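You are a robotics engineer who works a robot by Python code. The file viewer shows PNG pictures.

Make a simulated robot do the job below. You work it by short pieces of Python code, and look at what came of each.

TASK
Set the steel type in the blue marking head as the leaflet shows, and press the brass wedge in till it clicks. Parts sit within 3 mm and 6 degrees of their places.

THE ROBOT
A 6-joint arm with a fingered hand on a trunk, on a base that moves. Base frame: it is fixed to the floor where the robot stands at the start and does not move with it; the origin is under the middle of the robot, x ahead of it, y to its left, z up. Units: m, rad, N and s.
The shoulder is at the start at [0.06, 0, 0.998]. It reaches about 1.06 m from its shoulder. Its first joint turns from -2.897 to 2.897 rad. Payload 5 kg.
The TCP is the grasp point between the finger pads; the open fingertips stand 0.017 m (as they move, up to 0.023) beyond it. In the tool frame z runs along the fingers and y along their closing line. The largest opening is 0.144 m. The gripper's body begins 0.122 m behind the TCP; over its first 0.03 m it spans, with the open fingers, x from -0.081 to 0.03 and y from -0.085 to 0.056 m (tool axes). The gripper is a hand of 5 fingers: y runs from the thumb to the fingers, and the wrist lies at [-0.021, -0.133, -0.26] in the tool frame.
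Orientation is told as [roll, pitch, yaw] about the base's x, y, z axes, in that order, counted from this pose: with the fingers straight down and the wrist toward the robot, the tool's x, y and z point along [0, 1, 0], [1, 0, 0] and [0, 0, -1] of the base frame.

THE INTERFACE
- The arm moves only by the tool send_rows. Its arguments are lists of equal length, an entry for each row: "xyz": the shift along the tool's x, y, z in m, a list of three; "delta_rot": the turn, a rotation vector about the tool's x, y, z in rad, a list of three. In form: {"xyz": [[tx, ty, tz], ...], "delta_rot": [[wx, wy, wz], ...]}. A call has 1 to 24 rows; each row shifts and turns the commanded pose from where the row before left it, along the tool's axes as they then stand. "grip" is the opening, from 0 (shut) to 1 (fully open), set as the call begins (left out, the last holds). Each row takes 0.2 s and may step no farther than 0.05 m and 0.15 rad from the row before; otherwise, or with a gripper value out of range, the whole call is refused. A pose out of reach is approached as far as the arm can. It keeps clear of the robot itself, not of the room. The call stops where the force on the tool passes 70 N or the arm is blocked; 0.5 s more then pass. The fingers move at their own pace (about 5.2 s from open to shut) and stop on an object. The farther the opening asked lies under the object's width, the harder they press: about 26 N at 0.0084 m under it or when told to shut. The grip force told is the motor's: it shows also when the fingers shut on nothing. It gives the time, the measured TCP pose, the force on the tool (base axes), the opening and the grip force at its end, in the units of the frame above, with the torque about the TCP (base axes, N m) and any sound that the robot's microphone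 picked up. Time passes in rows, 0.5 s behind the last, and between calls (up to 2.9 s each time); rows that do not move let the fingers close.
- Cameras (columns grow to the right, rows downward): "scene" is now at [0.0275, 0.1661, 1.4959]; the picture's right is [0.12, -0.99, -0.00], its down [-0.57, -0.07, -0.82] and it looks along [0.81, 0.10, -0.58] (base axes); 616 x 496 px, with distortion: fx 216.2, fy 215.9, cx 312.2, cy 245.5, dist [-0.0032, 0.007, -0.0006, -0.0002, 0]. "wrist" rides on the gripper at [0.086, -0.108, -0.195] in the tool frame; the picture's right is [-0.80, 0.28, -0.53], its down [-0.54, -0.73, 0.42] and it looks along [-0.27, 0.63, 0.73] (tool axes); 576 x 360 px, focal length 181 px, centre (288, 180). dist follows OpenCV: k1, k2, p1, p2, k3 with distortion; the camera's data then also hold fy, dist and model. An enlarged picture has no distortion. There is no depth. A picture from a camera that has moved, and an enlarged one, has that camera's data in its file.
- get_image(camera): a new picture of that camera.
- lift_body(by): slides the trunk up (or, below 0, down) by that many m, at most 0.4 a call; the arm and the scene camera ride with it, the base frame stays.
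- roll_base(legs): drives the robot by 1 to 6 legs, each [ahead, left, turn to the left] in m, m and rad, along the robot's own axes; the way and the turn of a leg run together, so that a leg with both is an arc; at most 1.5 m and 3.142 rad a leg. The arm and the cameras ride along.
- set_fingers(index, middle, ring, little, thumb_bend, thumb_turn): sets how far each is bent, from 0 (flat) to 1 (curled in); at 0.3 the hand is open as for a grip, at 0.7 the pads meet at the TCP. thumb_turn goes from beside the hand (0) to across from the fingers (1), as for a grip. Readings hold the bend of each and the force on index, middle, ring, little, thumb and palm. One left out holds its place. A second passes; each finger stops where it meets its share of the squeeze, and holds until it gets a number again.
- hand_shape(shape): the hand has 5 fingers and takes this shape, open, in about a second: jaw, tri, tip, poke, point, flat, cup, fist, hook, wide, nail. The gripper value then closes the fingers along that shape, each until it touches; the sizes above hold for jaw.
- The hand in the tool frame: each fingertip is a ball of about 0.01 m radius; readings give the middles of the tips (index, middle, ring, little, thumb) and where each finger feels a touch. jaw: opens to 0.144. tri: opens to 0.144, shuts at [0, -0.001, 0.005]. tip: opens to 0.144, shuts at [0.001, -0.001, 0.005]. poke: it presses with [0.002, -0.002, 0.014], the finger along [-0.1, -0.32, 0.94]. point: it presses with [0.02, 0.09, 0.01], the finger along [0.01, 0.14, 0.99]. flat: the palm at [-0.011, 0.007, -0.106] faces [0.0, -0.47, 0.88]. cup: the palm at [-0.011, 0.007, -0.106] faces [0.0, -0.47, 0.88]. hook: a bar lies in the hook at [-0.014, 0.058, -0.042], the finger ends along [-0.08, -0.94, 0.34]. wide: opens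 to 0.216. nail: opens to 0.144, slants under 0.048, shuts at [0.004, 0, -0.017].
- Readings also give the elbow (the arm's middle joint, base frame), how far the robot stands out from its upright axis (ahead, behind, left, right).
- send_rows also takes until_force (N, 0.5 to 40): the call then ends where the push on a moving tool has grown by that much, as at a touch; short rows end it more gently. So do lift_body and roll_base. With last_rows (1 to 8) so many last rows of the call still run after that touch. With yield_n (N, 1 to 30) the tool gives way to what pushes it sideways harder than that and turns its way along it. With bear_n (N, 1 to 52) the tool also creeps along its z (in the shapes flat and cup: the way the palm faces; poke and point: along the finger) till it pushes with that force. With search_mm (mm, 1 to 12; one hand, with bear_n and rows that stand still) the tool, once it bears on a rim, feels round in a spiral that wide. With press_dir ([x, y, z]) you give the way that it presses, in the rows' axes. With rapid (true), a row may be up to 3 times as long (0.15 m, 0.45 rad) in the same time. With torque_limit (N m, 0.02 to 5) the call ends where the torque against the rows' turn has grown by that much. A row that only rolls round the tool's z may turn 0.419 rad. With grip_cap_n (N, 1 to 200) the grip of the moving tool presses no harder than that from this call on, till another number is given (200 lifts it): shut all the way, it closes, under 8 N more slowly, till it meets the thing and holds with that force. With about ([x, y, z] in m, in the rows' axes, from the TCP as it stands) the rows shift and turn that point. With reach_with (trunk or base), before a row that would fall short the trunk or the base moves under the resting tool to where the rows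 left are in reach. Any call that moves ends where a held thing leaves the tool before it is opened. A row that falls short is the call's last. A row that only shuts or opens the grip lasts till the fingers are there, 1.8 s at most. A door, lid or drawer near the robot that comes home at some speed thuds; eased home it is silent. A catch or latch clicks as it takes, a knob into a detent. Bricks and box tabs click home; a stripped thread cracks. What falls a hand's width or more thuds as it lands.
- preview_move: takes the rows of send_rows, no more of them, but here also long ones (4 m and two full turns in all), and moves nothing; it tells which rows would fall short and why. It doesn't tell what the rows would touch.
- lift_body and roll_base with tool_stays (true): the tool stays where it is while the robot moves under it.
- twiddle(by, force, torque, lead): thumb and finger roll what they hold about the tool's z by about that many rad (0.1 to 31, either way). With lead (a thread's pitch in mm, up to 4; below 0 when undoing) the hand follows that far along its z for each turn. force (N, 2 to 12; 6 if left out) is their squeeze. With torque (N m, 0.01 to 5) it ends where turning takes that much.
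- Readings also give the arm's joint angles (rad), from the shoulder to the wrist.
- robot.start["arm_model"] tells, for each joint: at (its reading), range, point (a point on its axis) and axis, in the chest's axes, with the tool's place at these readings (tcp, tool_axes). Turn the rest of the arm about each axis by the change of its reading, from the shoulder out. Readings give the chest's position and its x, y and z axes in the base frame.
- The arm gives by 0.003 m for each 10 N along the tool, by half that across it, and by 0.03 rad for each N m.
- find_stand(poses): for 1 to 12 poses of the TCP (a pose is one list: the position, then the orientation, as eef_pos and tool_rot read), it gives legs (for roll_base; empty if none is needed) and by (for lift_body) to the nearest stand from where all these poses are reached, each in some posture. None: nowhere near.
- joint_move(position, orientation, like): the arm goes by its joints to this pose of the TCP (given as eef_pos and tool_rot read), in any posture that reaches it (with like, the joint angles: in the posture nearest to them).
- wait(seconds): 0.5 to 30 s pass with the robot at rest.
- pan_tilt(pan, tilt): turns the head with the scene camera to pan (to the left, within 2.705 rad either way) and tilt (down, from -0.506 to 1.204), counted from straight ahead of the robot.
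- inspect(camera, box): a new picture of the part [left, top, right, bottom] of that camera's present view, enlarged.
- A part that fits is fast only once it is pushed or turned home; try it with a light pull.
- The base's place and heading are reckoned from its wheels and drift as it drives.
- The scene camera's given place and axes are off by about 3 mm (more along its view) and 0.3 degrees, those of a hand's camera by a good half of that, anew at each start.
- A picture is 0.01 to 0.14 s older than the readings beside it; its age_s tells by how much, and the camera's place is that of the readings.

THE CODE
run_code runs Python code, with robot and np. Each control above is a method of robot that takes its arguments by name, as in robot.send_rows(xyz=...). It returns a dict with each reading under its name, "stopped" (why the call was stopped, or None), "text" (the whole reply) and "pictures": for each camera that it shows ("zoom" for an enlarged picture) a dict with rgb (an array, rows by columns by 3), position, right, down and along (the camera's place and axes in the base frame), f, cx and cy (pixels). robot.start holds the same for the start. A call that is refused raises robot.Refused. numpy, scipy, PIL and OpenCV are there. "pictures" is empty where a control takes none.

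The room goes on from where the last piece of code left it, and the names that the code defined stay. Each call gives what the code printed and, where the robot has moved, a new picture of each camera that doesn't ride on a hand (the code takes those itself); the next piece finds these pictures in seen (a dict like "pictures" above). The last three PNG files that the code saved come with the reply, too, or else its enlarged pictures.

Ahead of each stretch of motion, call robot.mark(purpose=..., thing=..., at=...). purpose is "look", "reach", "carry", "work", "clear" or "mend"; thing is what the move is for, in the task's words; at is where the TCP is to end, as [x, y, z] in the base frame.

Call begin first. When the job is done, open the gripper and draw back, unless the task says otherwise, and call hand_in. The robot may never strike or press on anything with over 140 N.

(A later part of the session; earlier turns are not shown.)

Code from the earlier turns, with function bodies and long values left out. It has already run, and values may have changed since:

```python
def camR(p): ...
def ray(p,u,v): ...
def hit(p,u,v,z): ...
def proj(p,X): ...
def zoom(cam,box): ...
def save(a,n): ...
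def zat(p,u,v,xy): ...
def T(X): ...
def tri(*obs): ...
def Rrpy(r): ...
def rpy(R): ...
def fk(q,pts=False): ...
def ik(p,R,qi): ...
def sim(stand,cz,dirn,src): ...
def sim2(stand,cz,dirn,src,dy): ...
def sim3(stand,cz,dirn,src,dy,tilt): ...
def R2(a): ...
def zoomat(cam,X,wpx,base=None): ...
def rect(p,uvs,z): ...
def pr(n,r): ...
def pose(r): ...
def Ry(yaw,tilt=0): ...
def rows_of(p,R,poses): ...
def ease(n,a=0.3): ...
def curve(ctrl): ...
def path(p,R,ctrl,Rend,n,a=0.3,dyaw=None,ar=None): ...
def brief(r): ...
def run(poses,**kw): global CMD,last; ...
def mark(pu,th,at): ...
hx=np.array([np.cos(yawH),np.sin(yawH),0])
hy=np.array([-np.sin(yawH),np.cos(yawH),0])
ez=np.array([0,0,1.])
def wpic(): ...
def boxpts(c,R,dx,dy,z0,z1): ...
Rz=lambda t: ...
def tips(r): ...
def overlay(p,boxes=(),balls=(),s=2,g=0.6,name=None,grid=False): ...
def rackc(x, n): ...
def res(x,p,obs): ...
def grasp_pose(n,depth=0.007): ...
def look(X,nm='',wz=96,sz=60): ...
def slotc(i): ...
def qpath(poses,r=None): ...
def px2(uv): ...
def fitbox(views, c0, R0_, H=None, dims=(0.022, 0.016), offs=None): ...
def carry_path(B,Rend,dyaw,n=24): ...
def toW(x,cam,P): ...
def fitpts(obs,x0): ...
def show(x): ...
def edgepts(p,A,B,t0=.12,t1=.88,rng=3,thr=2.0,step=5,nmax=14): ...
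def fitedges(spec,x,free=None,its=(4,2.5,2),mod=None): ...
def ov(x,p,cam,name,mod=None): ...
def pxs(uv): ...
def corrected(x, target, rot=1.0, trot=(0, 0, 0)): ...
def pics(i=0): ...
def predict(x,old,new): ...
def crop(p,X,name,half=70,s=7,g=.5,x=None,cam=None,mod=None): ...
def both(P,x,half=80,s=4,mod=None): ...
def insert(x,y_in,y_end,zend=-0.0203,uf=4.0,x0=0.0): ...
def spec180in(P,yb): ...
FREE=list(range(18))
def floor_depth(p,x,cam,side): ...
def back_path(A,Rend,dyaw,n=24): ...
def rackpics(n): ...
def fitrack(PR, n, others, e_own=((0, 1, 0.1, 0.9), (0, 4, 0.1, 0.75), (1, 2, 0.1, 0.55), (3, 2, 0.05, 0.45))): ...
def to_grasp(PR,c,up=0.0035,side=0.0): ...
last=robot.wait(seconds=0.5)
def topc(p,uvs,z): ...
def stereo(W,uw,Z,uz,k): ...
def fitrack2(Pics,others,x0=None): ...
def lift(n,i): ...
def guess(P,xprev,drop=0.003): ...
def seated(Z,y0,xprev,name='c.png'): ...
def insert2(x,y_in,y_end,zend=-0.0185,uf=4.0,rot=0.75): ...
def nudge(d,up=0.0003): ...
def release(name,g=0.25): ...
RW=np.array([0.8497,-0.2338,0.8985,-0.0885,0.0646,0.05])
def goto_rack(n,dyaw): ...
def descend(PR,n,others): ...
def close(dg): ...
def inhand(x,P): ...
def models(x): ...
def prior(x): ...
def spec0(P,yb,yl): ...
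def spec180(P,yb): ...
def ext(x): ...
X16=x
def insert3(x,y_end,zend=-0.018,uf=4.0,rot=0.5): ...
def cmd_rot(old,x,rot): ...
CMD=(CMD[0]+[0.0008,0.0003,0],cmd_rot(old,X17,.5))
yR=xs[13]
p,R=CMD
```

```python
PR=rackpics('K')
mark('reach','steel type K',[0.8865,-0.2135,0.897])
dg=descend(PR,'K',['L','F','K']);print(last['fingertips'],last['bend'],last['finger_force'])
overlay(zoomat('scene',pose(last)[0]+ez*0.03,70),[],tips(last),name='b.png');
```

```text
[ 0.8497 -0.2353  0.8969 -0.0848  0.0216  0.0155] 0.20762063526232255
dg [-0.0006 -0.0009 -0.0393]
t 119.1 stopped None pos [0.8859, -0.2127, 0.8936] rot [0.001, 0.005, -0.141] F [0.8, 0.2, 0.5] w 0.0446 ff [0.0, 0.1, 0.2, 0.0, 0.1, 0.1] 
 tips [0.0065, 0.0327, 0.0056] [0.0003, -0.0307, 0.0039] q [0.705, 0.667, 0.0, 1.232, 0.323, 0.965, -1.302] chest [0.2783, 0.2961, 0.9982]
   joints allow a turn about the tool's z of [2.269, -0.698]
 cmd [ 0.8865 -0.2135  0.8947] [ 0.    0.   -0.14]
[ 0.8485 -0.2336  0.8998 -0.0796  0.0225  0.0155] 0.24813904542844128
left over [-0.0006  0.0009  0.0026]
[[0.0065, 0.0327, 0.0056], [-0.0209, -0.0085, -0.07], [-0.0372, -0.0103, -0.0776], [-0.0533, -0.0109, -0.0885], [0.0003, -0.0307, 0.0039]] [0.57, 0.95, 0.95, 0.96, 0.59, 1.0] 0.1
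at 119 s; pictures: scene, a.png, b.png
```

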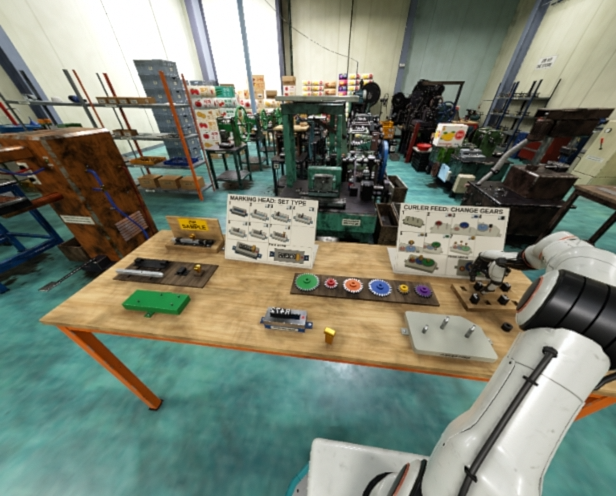

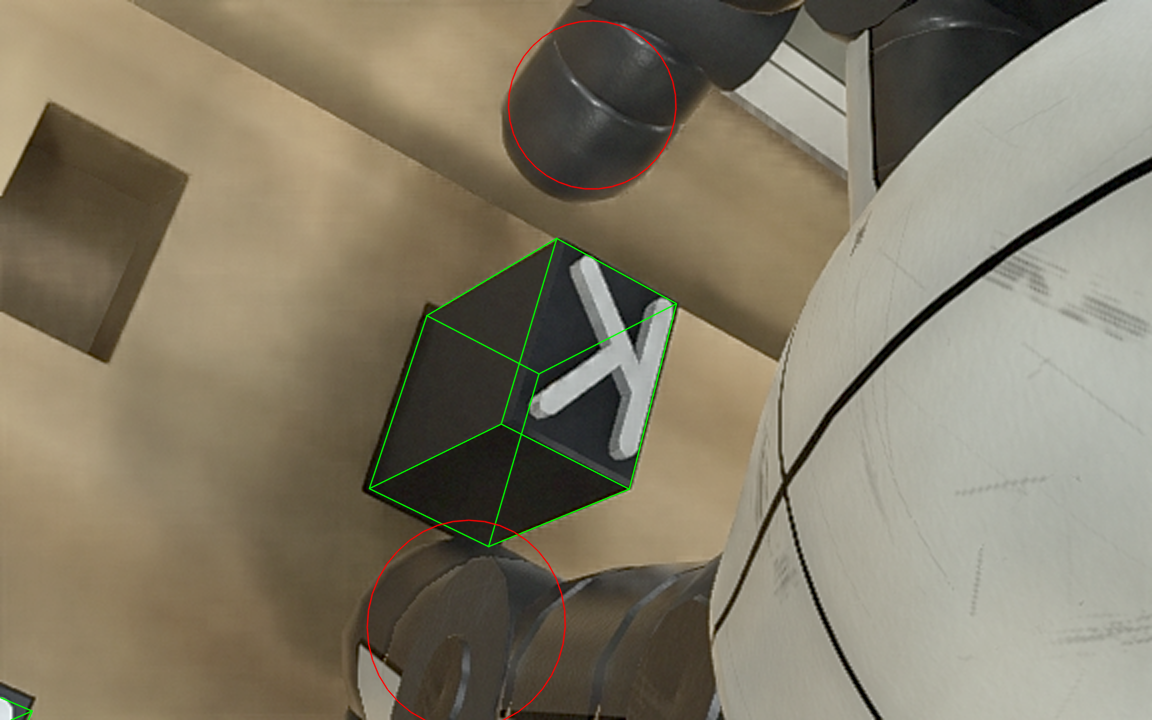

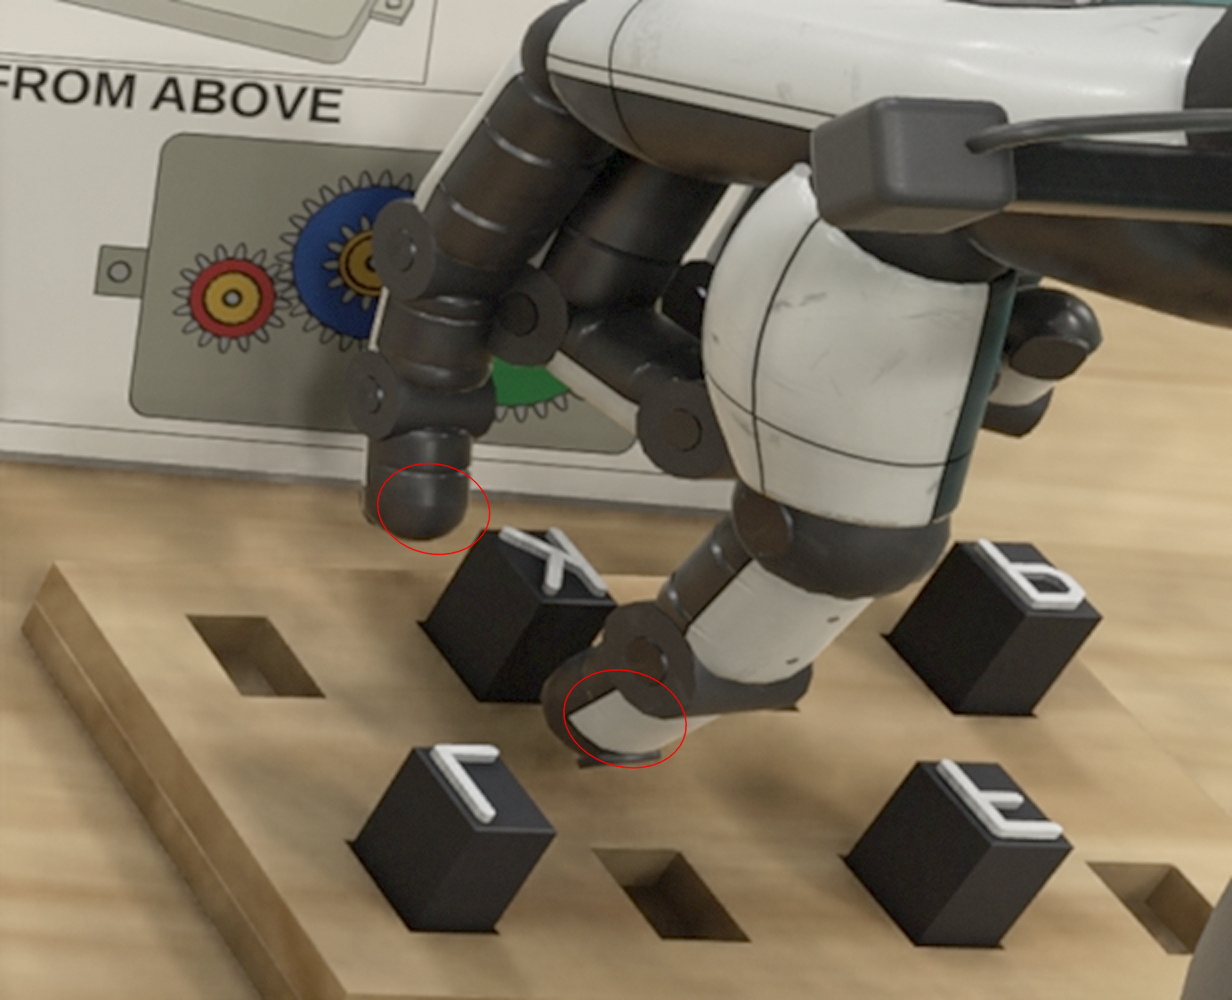

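```python
mark('mend','pinch for steel type K',CMD[0])
last=robot.set_fingers(middle=1.0,ring=1.0,little=1.0);print(last['text'])
overlay(zoomat('scene',pose(last)[0]+ez*0.03,70),[],tips(last),name='b.png');
```

```text
time: 120.3
eef_pos: [0.8859, -0.2127, 0.8936]
tool_rot: [0.001, 0.005, -0.141]
force: [0.2, 0.0, 0.6]
mean force: [0.14, 0.06, 0.25]
ft_torque: [0.02, 0.02, 0.03]
grip_width: 0.0469
finger_force: 0.0
shape: fingers
bend: [0.58, 1.0, 1.0, 1.0, 0.59, 1.0]
finger forces: [0.0, 0.1, 0.0, 0.0, 0.0, 0.0]
fingertips: [[0.0013, 0.0304, 0.0061], [-0.0178, -0.011, -0.0813], [-0.0363, -0.0133, -0.0885], [-0.0517, -0.0135, -0.0961], [0.0003, -0.0307, 0.0039]]
joint angles: [0.705, 0.667, 0.0, 1.232, 0.321, 0.963, -1.3]
elbow: [0.4957, 0.0949, 1.2513]
trunk travel left (down, up): [-0.407, 0.183]
robot x, y, heading: [0.2767, 0.2977, -0.175]
stands out: [0.754, 0.319, 0.319, 0.485]
chest position: [0.2783, 0.2961, 0.9982]
chest axes: [[0.985, -0.1724, -0.0012], [0.1724, 0.985, 0.0009], [0.0011, -0.0011, 1.0]]
head pan, tilt: [0.124, 0.616]
at 120 s; pictures: scene, b.png
```

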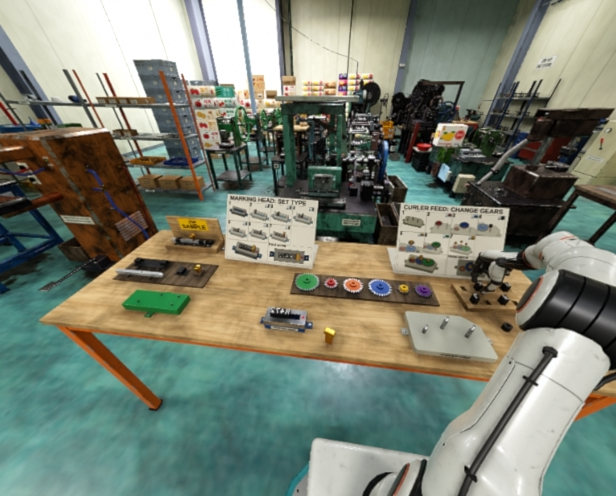

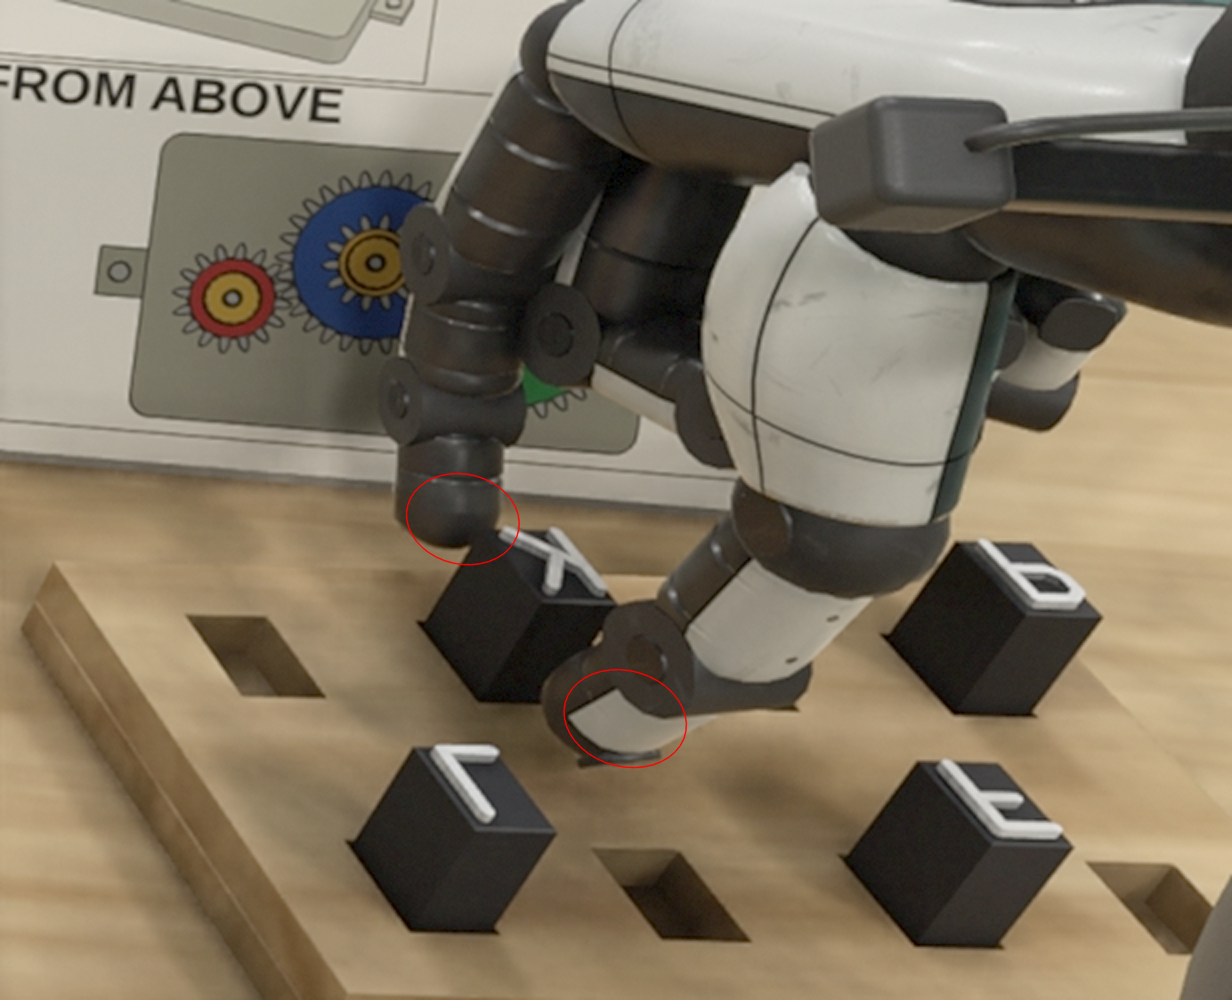

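```python
p,R=CMD
g=p+np.array([-0.0006,0.0007,0.0024])
mark('reach','steel type K',g)
run([((p+g)/2,R),(g,R),(g,R)],grip=0.25);print(last['text'])
overlay(zoomat('scene',pose(last)[0]+ez*0.03,70),[],tips(last),name='b.png');
```

```text
t 121.2 stopped None pos [0.8847, -0.2114, 0.897] rot [0.001, 0.005, -0.141] F [0.9, -0.4, -0.3] w 0.0356 ff [0.1, 0.1, 0.0, 0.0, 0.0, 0.0] 
 tips [-0.0001, 0.0277, 0.0068] [0.0002, -0.0293, 0.0037] q [0.703, 0.661, 0.0, 1.234, 0.319, 0.967, -1.299] chest [0.2783, 0.2961, 0.9982]
   joints allow a turn about the tool's z of [2.269, -0.698]
 cmd [ 0.8859 -0.2128  0.8971] [ 0.    0.   -0.14]
time: 121.2
eef_pos: [0.8847, -0.2114, 0.897]
tool_rot: [0.001, 0.005, -0.141]
force: [0.9, -0.4, -0.3]
ft_torque: [-0.02, 0.0, 0.02]
grip_width: 0.0356
finger_force: 0.0
shape: tip
bend: [0.59, 0.93, 0.95, 0.96, 0.6, 1.0]
finger forces: [0.1, 0.1, 0.0, 0.0, 0.0, 0.0]
fingertips: [[-0.0001, 0.0277, 0.0068], [-0.0124, -0.0057, -0.0666], [-0.0358, -0.0096, -0.0782], [-0.0504, -0.0119, -0.0883], [0.0002, -0.0293, 0.0037]]
joint angles: [0.703, 0.661, 0.0, 1.234, 0.319, 0.967, -1.299]
elbow: [0.4963, 0.0942, 1.252]
joints allow a turn about the tool's z of: [2.269, -0.698]
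trunk travel left (down, up): [-0.407, 0.183]
robot x, y, heading: [0.2767, 0.2977, -0.175]
stands out: [0.751, 0.319, 0.319, 0.484]
chest position: [0.2783, 0.2961, 0.9982]
chest axes: [[0.985, -0.1724, -0.0012], [0.1724, 0.985, 0.0009], [0.0011, -0.0011, 1.0]]
head pan, tilt: [0.124, 0.616]
at 121 s; pictures: scene, b.png
```

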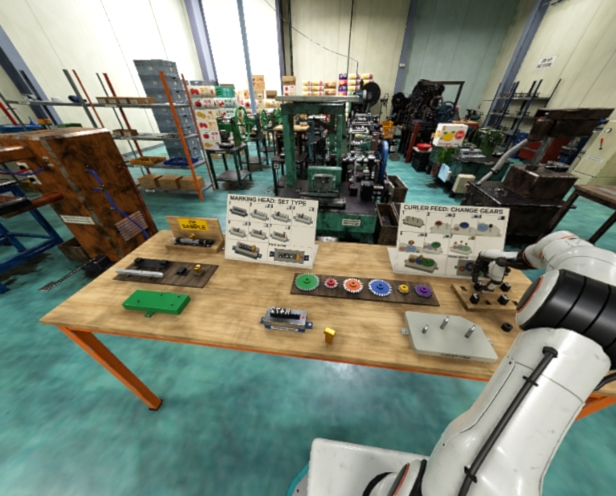

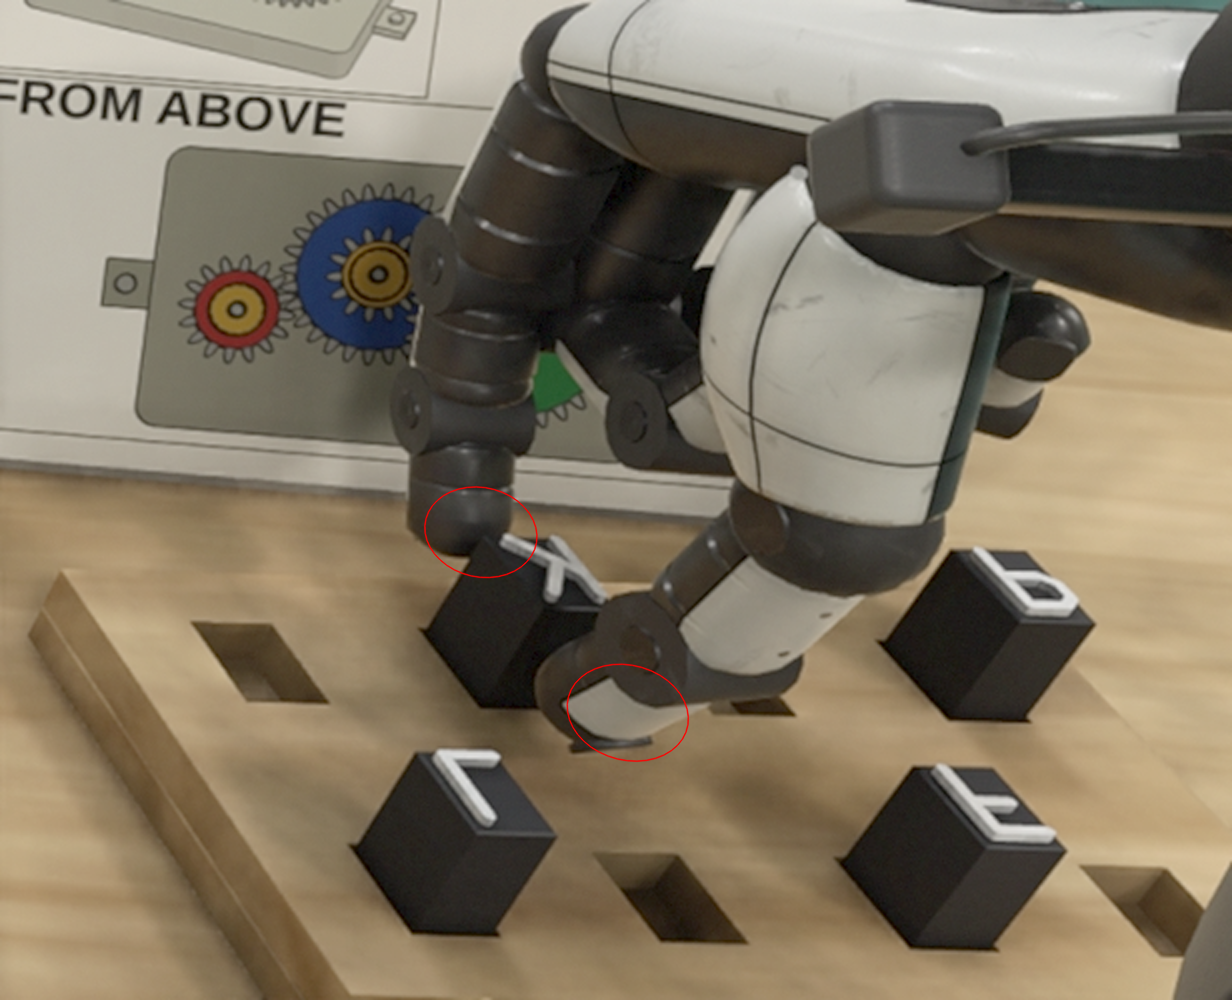

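```python
PG=rackpics('K')
rx=fitrack2([PG['W'],PG['Wb']],['L','F','K'],RW)
dg=to_grasp(PG,rackc(rx,'K'),up=0.0033);print(dg)
close(dg)
assert min(last['finger forces'][0],last['finger forces'][4])>8 and 0.0145<last['grip_width']<0.022 and abs(last['fingertips'][0][0])<0.0035
W24,Z24=lift('K',4)
```

```text
[ 0.8495 -0.2333  0.8993 -0.0794  0.0225  0.0155] 0.25163384782795667
[-0.0005 -0.0003  0.0004]
t 123.3 stopped None pos [0.8846, -0.2113, 0.8969] rot [-0.001, 0.008, -0.142] F [-0.9, 0.0, -0.2] w 0.0171 ff [11.1, 0.0, 0.0, 0.0, 11.4, 0.0] 
 tips [0.0002, 0.0172, 0.006] [0.0006, -0.0211, 0.0044] q [0.703, 0.661, 0.0, 1.234, 0.319, 0.967, -1.299] chest [0.2783, 0.2961, 0.9982]
   mean force [0.04, 0.04, -0.01]
   touch [[0.001, 0.0102, 0.0066], None, None, None, [-0.0002, -0.0119, 0.0045]]
   joints allow a turn about the tool's z of [2.269, -0.698]
 cmd [ 0.8859 -0.2128  0.8971] [ 0.    0.   -0.14]
t 125.4 stopped None pos [0.8785, -0.21, 0.9677] rot [-0.001, 0.006, -0.141] F [-0.3, 0.7, -0.4] w 0.0169 ff [11.2, 0.0, 0.0, 0.0, 11.1, 0.1] 
 tips [0.0002, 0.0172, 0.006] [0.0006, -0.0211, 0.0044] q [0.71, 0.606, 0.0, 1.15, 0.216, 1.115, -1.257] chest [0.2783, 0.2961, 0.9982]
   touch [[0.0003, 0.0101, 0.0062], None, None, None, [0.0007, -0.012, 0.0039]]
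   joints allow a turn about the tool's z of [2.094, -0.524]
 cmd [ 0.878  -0.2114  0.9671] [ 0.    0.   -0.14]
at 125 s; pictures: scene, c.png, a.png, b.png
```

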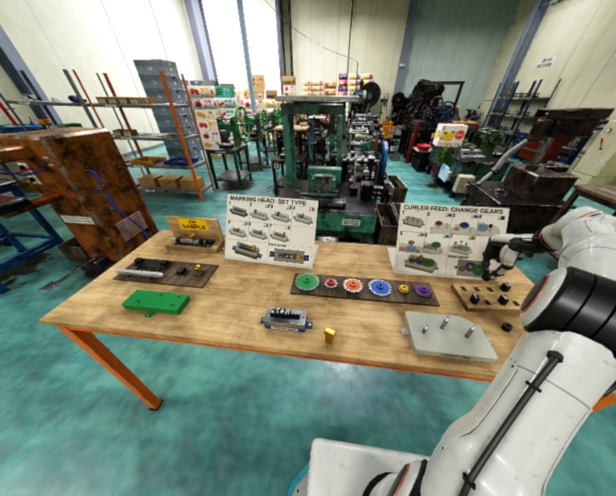

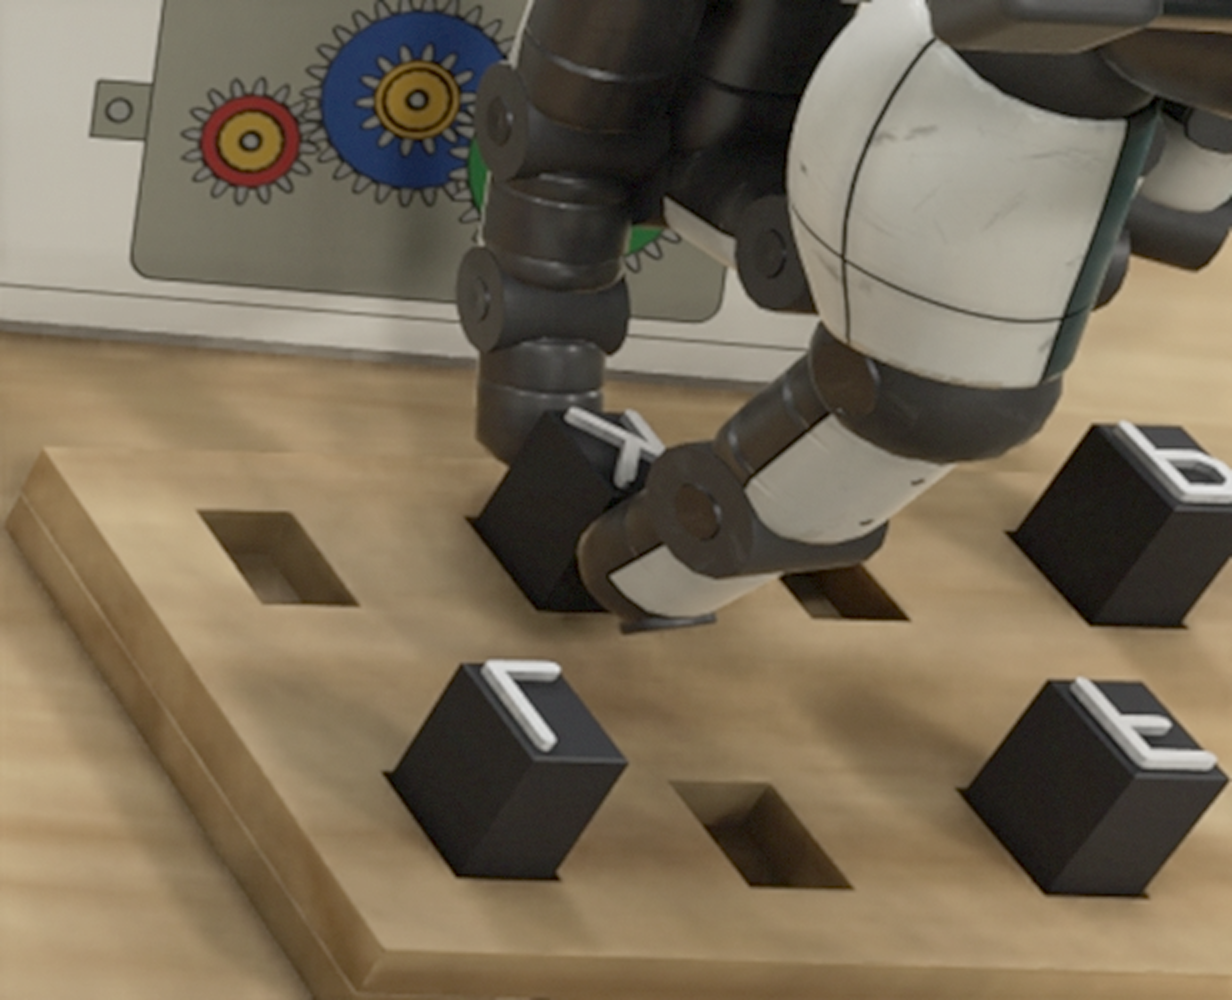

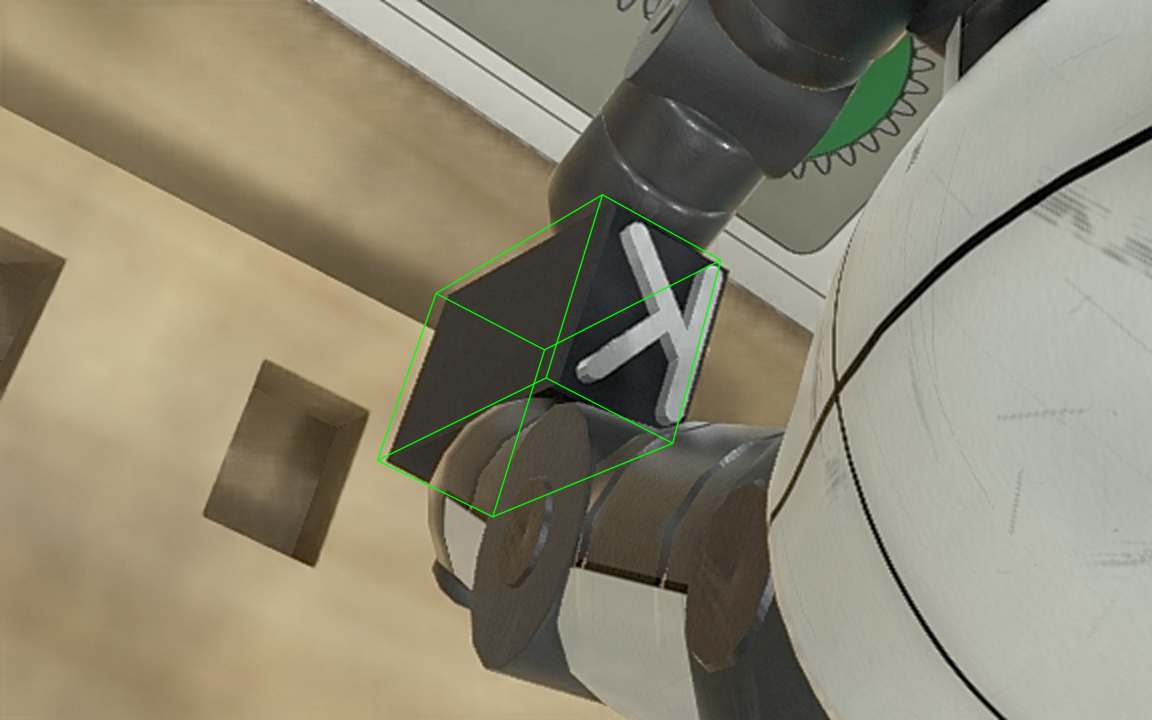

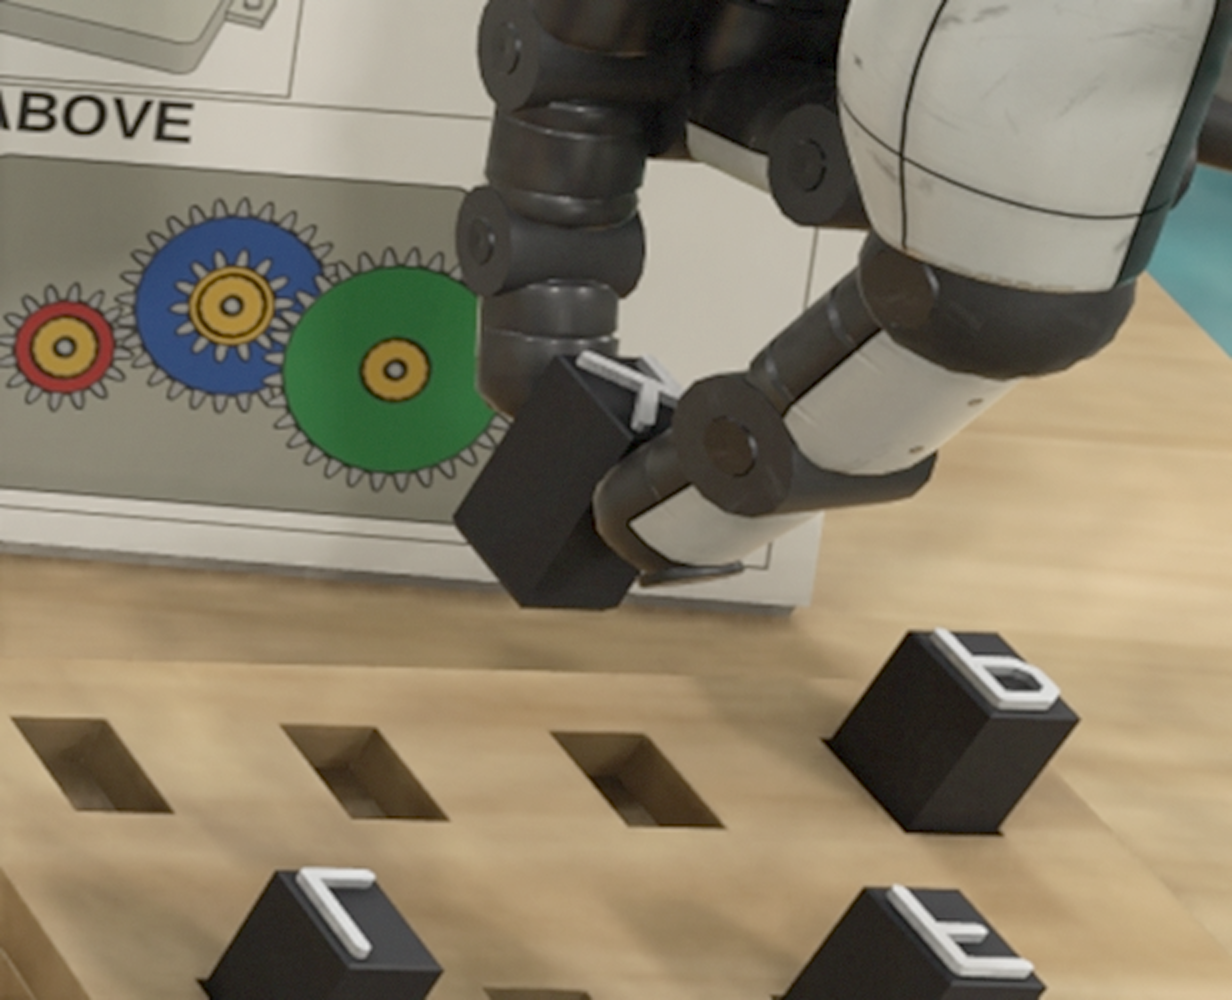

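```python
B=np.array([0.7874,0.5199,0.943])+hx*0.0005+hy*(-0.0305+0.0008)-ez*0.002
Rend=Rrpy([-0.002,-0.008,-0.226])
PP=carry_path(B,Rend,0.,n=22)
x,d=rows_of(*CMD,PP);print(np.linalg.norm(x,axis=1).max(),np.linalg.norm(d,axis=1).max())
print([ (p.round(3)) for p,_ in PP[-7:]])
run(PP)
P25=pics()
x=guess(P25,X16,drop=.004);x[13]-=.001;show(x)
ov(x,P25['W'],'w','a.png');ov(x,P25['Wh'],'w','b.png');ov(x,P25['Z'],'s','c.png')
```

```text
0.04350710793116286 0.005604301434830005
[array([0.782, 0.352, 0.985]), array([0.779, 0.394, 0.975]), array([0.778, 0.43 , 0.965]), array([0.779, 0.457, 0.956]), array([0.781, 0.476, 0.948]), array([0.782, 0.487, 0.943]), array([0.783, 0.491, 0.941])]
t 130.9 stopped None pos [0.7818, 0.4911, 0.9395] rot [-0.006, -0.006, -0.219] F [-0.2, -0.3, -1.3] w 0.0169 ff [11.2, 0.0, 0.1, 0.0, 11.2, 0.0] 
 tips [0.0002, 0.0172, 0.006] [-0.0007, -0.021, 0.0044] q [-0.775, -0.127, 0.0, 2.176, -0.941, 0.878, 1.035] chest [0.2773, 0.2975, 0.9984]
   touch [[0.0, 0.0099, 0.0064], None, None, None, [-0.0008, -0.0125, 0.0039]]
   joints allow a turn about the tool's z of [3.142, -0.349]
 cmd [0.7828 0.4905 0.941 ] [-0.002 -0.008 -0.226]
headW [0.7833 0.522  0.8888] [-0.0227  0.203  -0.1475] 
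headS [0.7877 0.5224 0.8914] [0.0132 0.012  0.0142] 
part bottom mm [  1.73 -30.71  11.69] rot deg [0. 0. 0.] dims [ 55.95 135.84  22.85  98.14  40.  ]
at 131 s; pictures: scene, a.png, b.png, c.png
```

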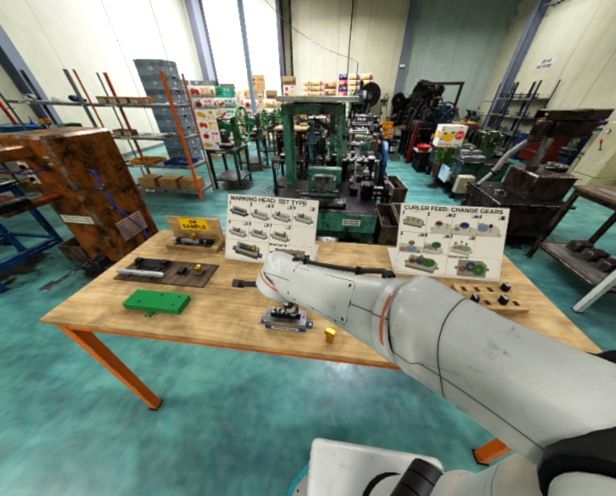

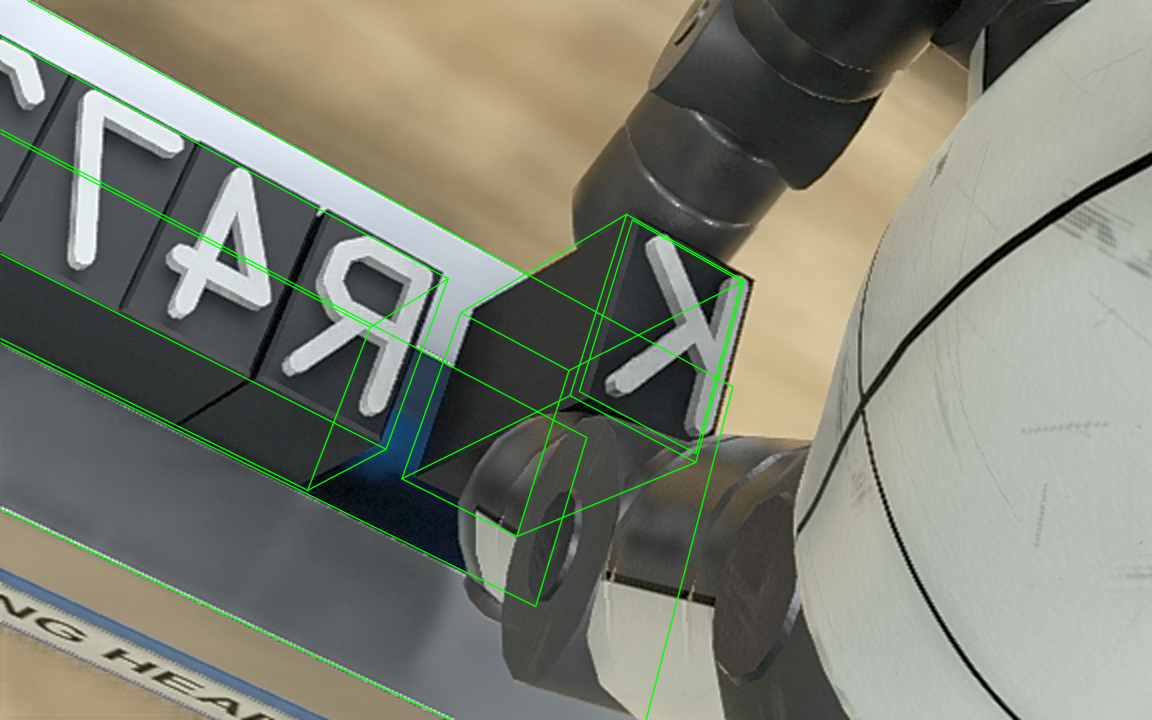

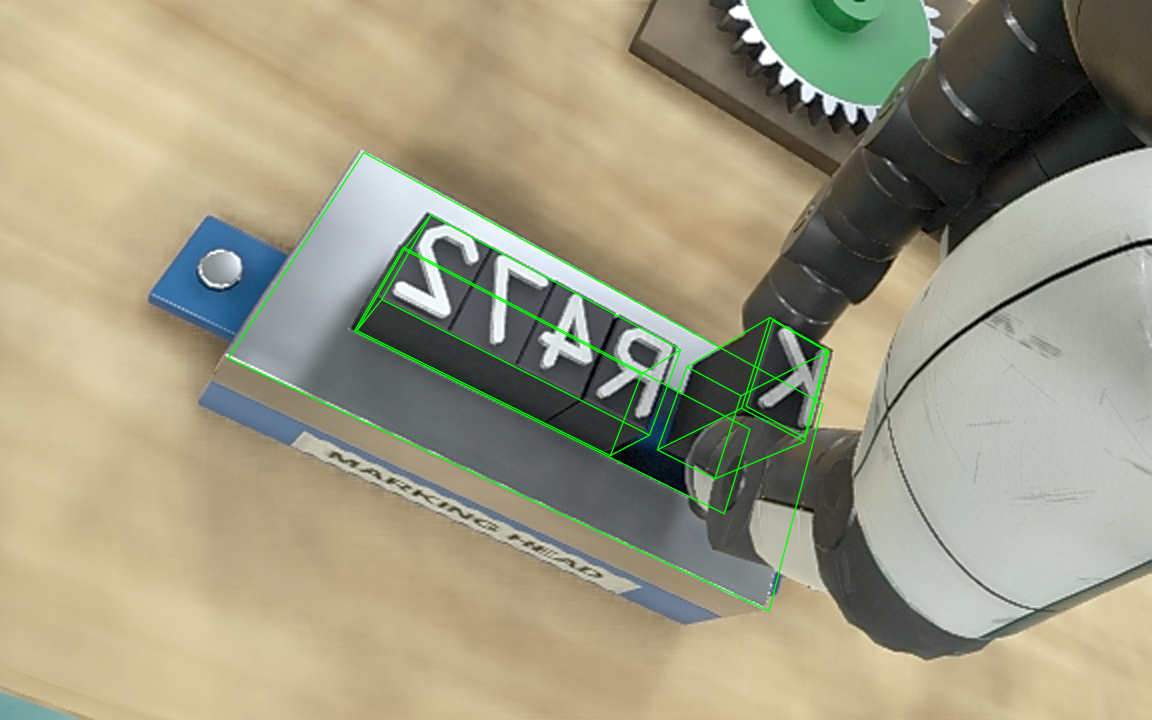

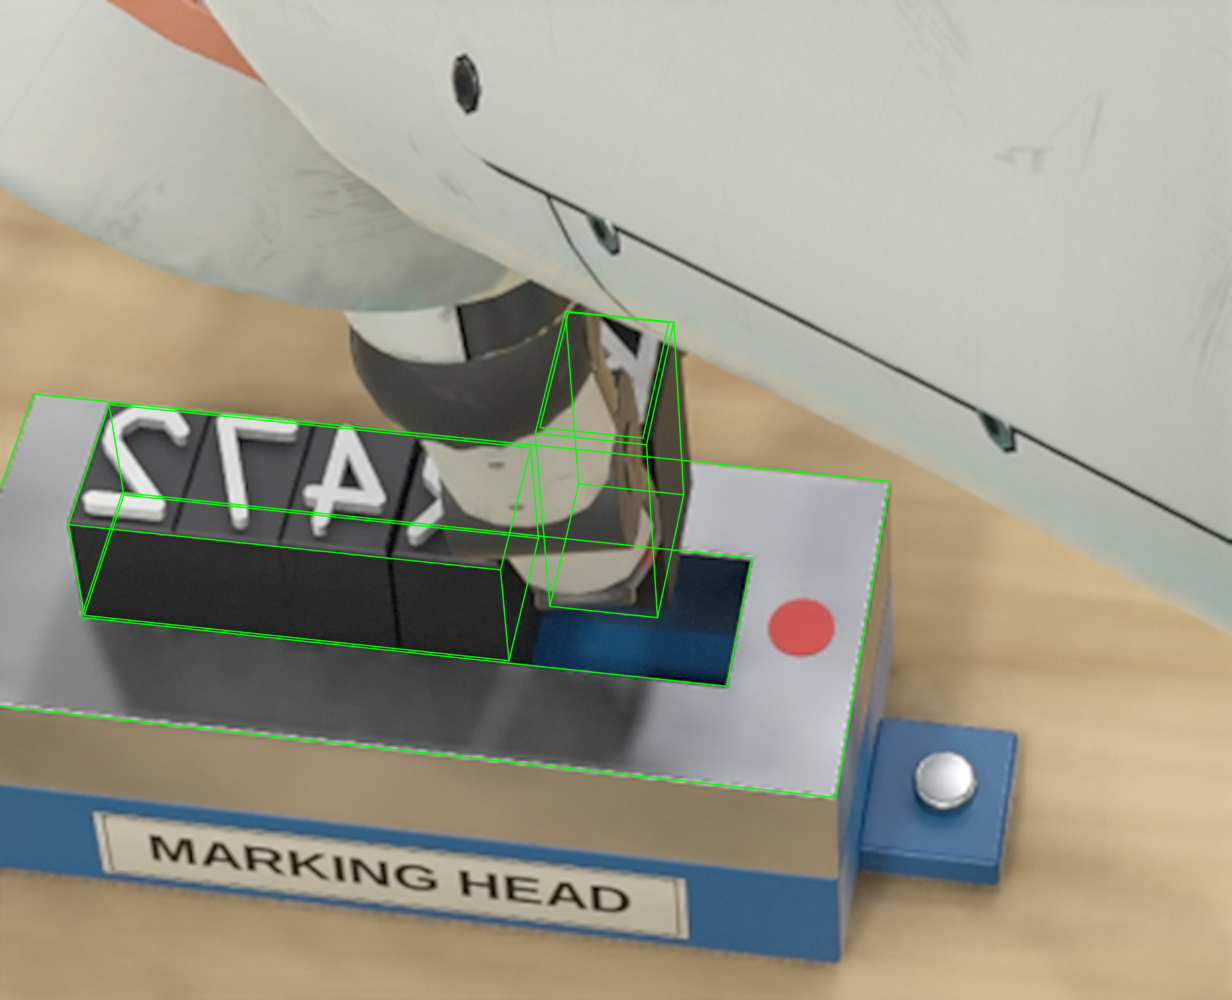

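```python
x[:3]+=hy*0.0006;x[13]-=.0013;x[14]+=.001;x[12]-=.0002
sp=spec0(P25,x[13],yR)+[(P25['Wh'],'w','row',[(0,1),(0,4)]),(P25['Wh'],'w','head',[(2,1,.02,.14)])]
X25,info=fitedges(sp,x,free=FREE,its=(4,3,2));show(X25);print(info,inhand(X25,P25))
both(P25,X25);ov(X25,P25['W'],'w','c.png')
```

```text
headW [0.7838 0.5228 0.8886] [ 0.0146  0.5878 -0.2563] 
headS [0.7884 0.5223 0.8911] [ 0.0952  0.0202 -0.4785] 
part bottom mm [  1.68 -32.25  13.95] rot deg [-0.75 -2.07  1.22] dims [ 55.95 135.84  22.85  98.14  40.  ]
[('w', 'head', (0, 3), 14, 0.05, 0.45), ('w', 'head', (3, 2), 14, -0.38, 0.5), ('w', 'head', (0, 1), 14, -0.16, 0.09), ('w', 'head', (2, 6), 3, 0.12, 0.39), ('w', 'head', (3, 7), 2, 0.51, 0.22), ('w', 'head', (3, 2), 14, -0.01, 0.05), ('w', 'head', (0, 1), 14, 0.33, 0.11), ('w', 'row', (0, 1), 10, -0.36, 0.65), ('w', 'row', (1, 2), 6, -0.25, 0.06), ('s', 'head', (3, 2), 14, -0.78, 0.82), ('s', 'head', (2, 1), 14, 0.01, 0.31), ('s', 'head', (1, 0), 3, -0.36, 0.04), ('s', 'head', (3, 0), 14, -0.2, 0.41), ('s', 'slot', (2, 3), 2, -0.22, 0.01), ('s', 'slot', (2, 1), 8, 0.23, 0.15), ('s', 'slot', (1, 0), 2, -0.51, 0.02), ('w', 'type', (0, 1), 8, 0.26, 0.82), ('w', 'type', (0, 4), 14, -0.09, 0.23), ('w', 'type', (4, 7), 13, 0.05, 0.1), ('w', 'type', (3, 7), 2, 0.34, 0.32), ('w', 'type', (3, 7), 4, 0.18, 0.06), ('w', 'type', (1, 2), 13, -0.1, 0.08), ('w', 'type', (7, 6), 4, -0.06, 0.03), ('w', 'ttop', (0, 3), 13, -0.03, 0.04), ('s', 'type', (1, 5), 10, 0.28, 0.09), ('s', 'type', (5, 6), 8, -0.06, 0.21), ('s', 'type', (2, 6), 3, -0.18, 0.17), ('s', 'type', (6, 7), 7, -0.36, 0.94), ('w', 'row', (0, 1), 14, -0.07, 0.68), ('w', 'row', (0, 4), 3, 0.51, 0.13), ('w', 'head', (2, 1), 2, -0.25, 0.36)] [-0.9166 -1.0729 -2.6226]
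at 131 s; pictures: a.png, b.png, c.png
```

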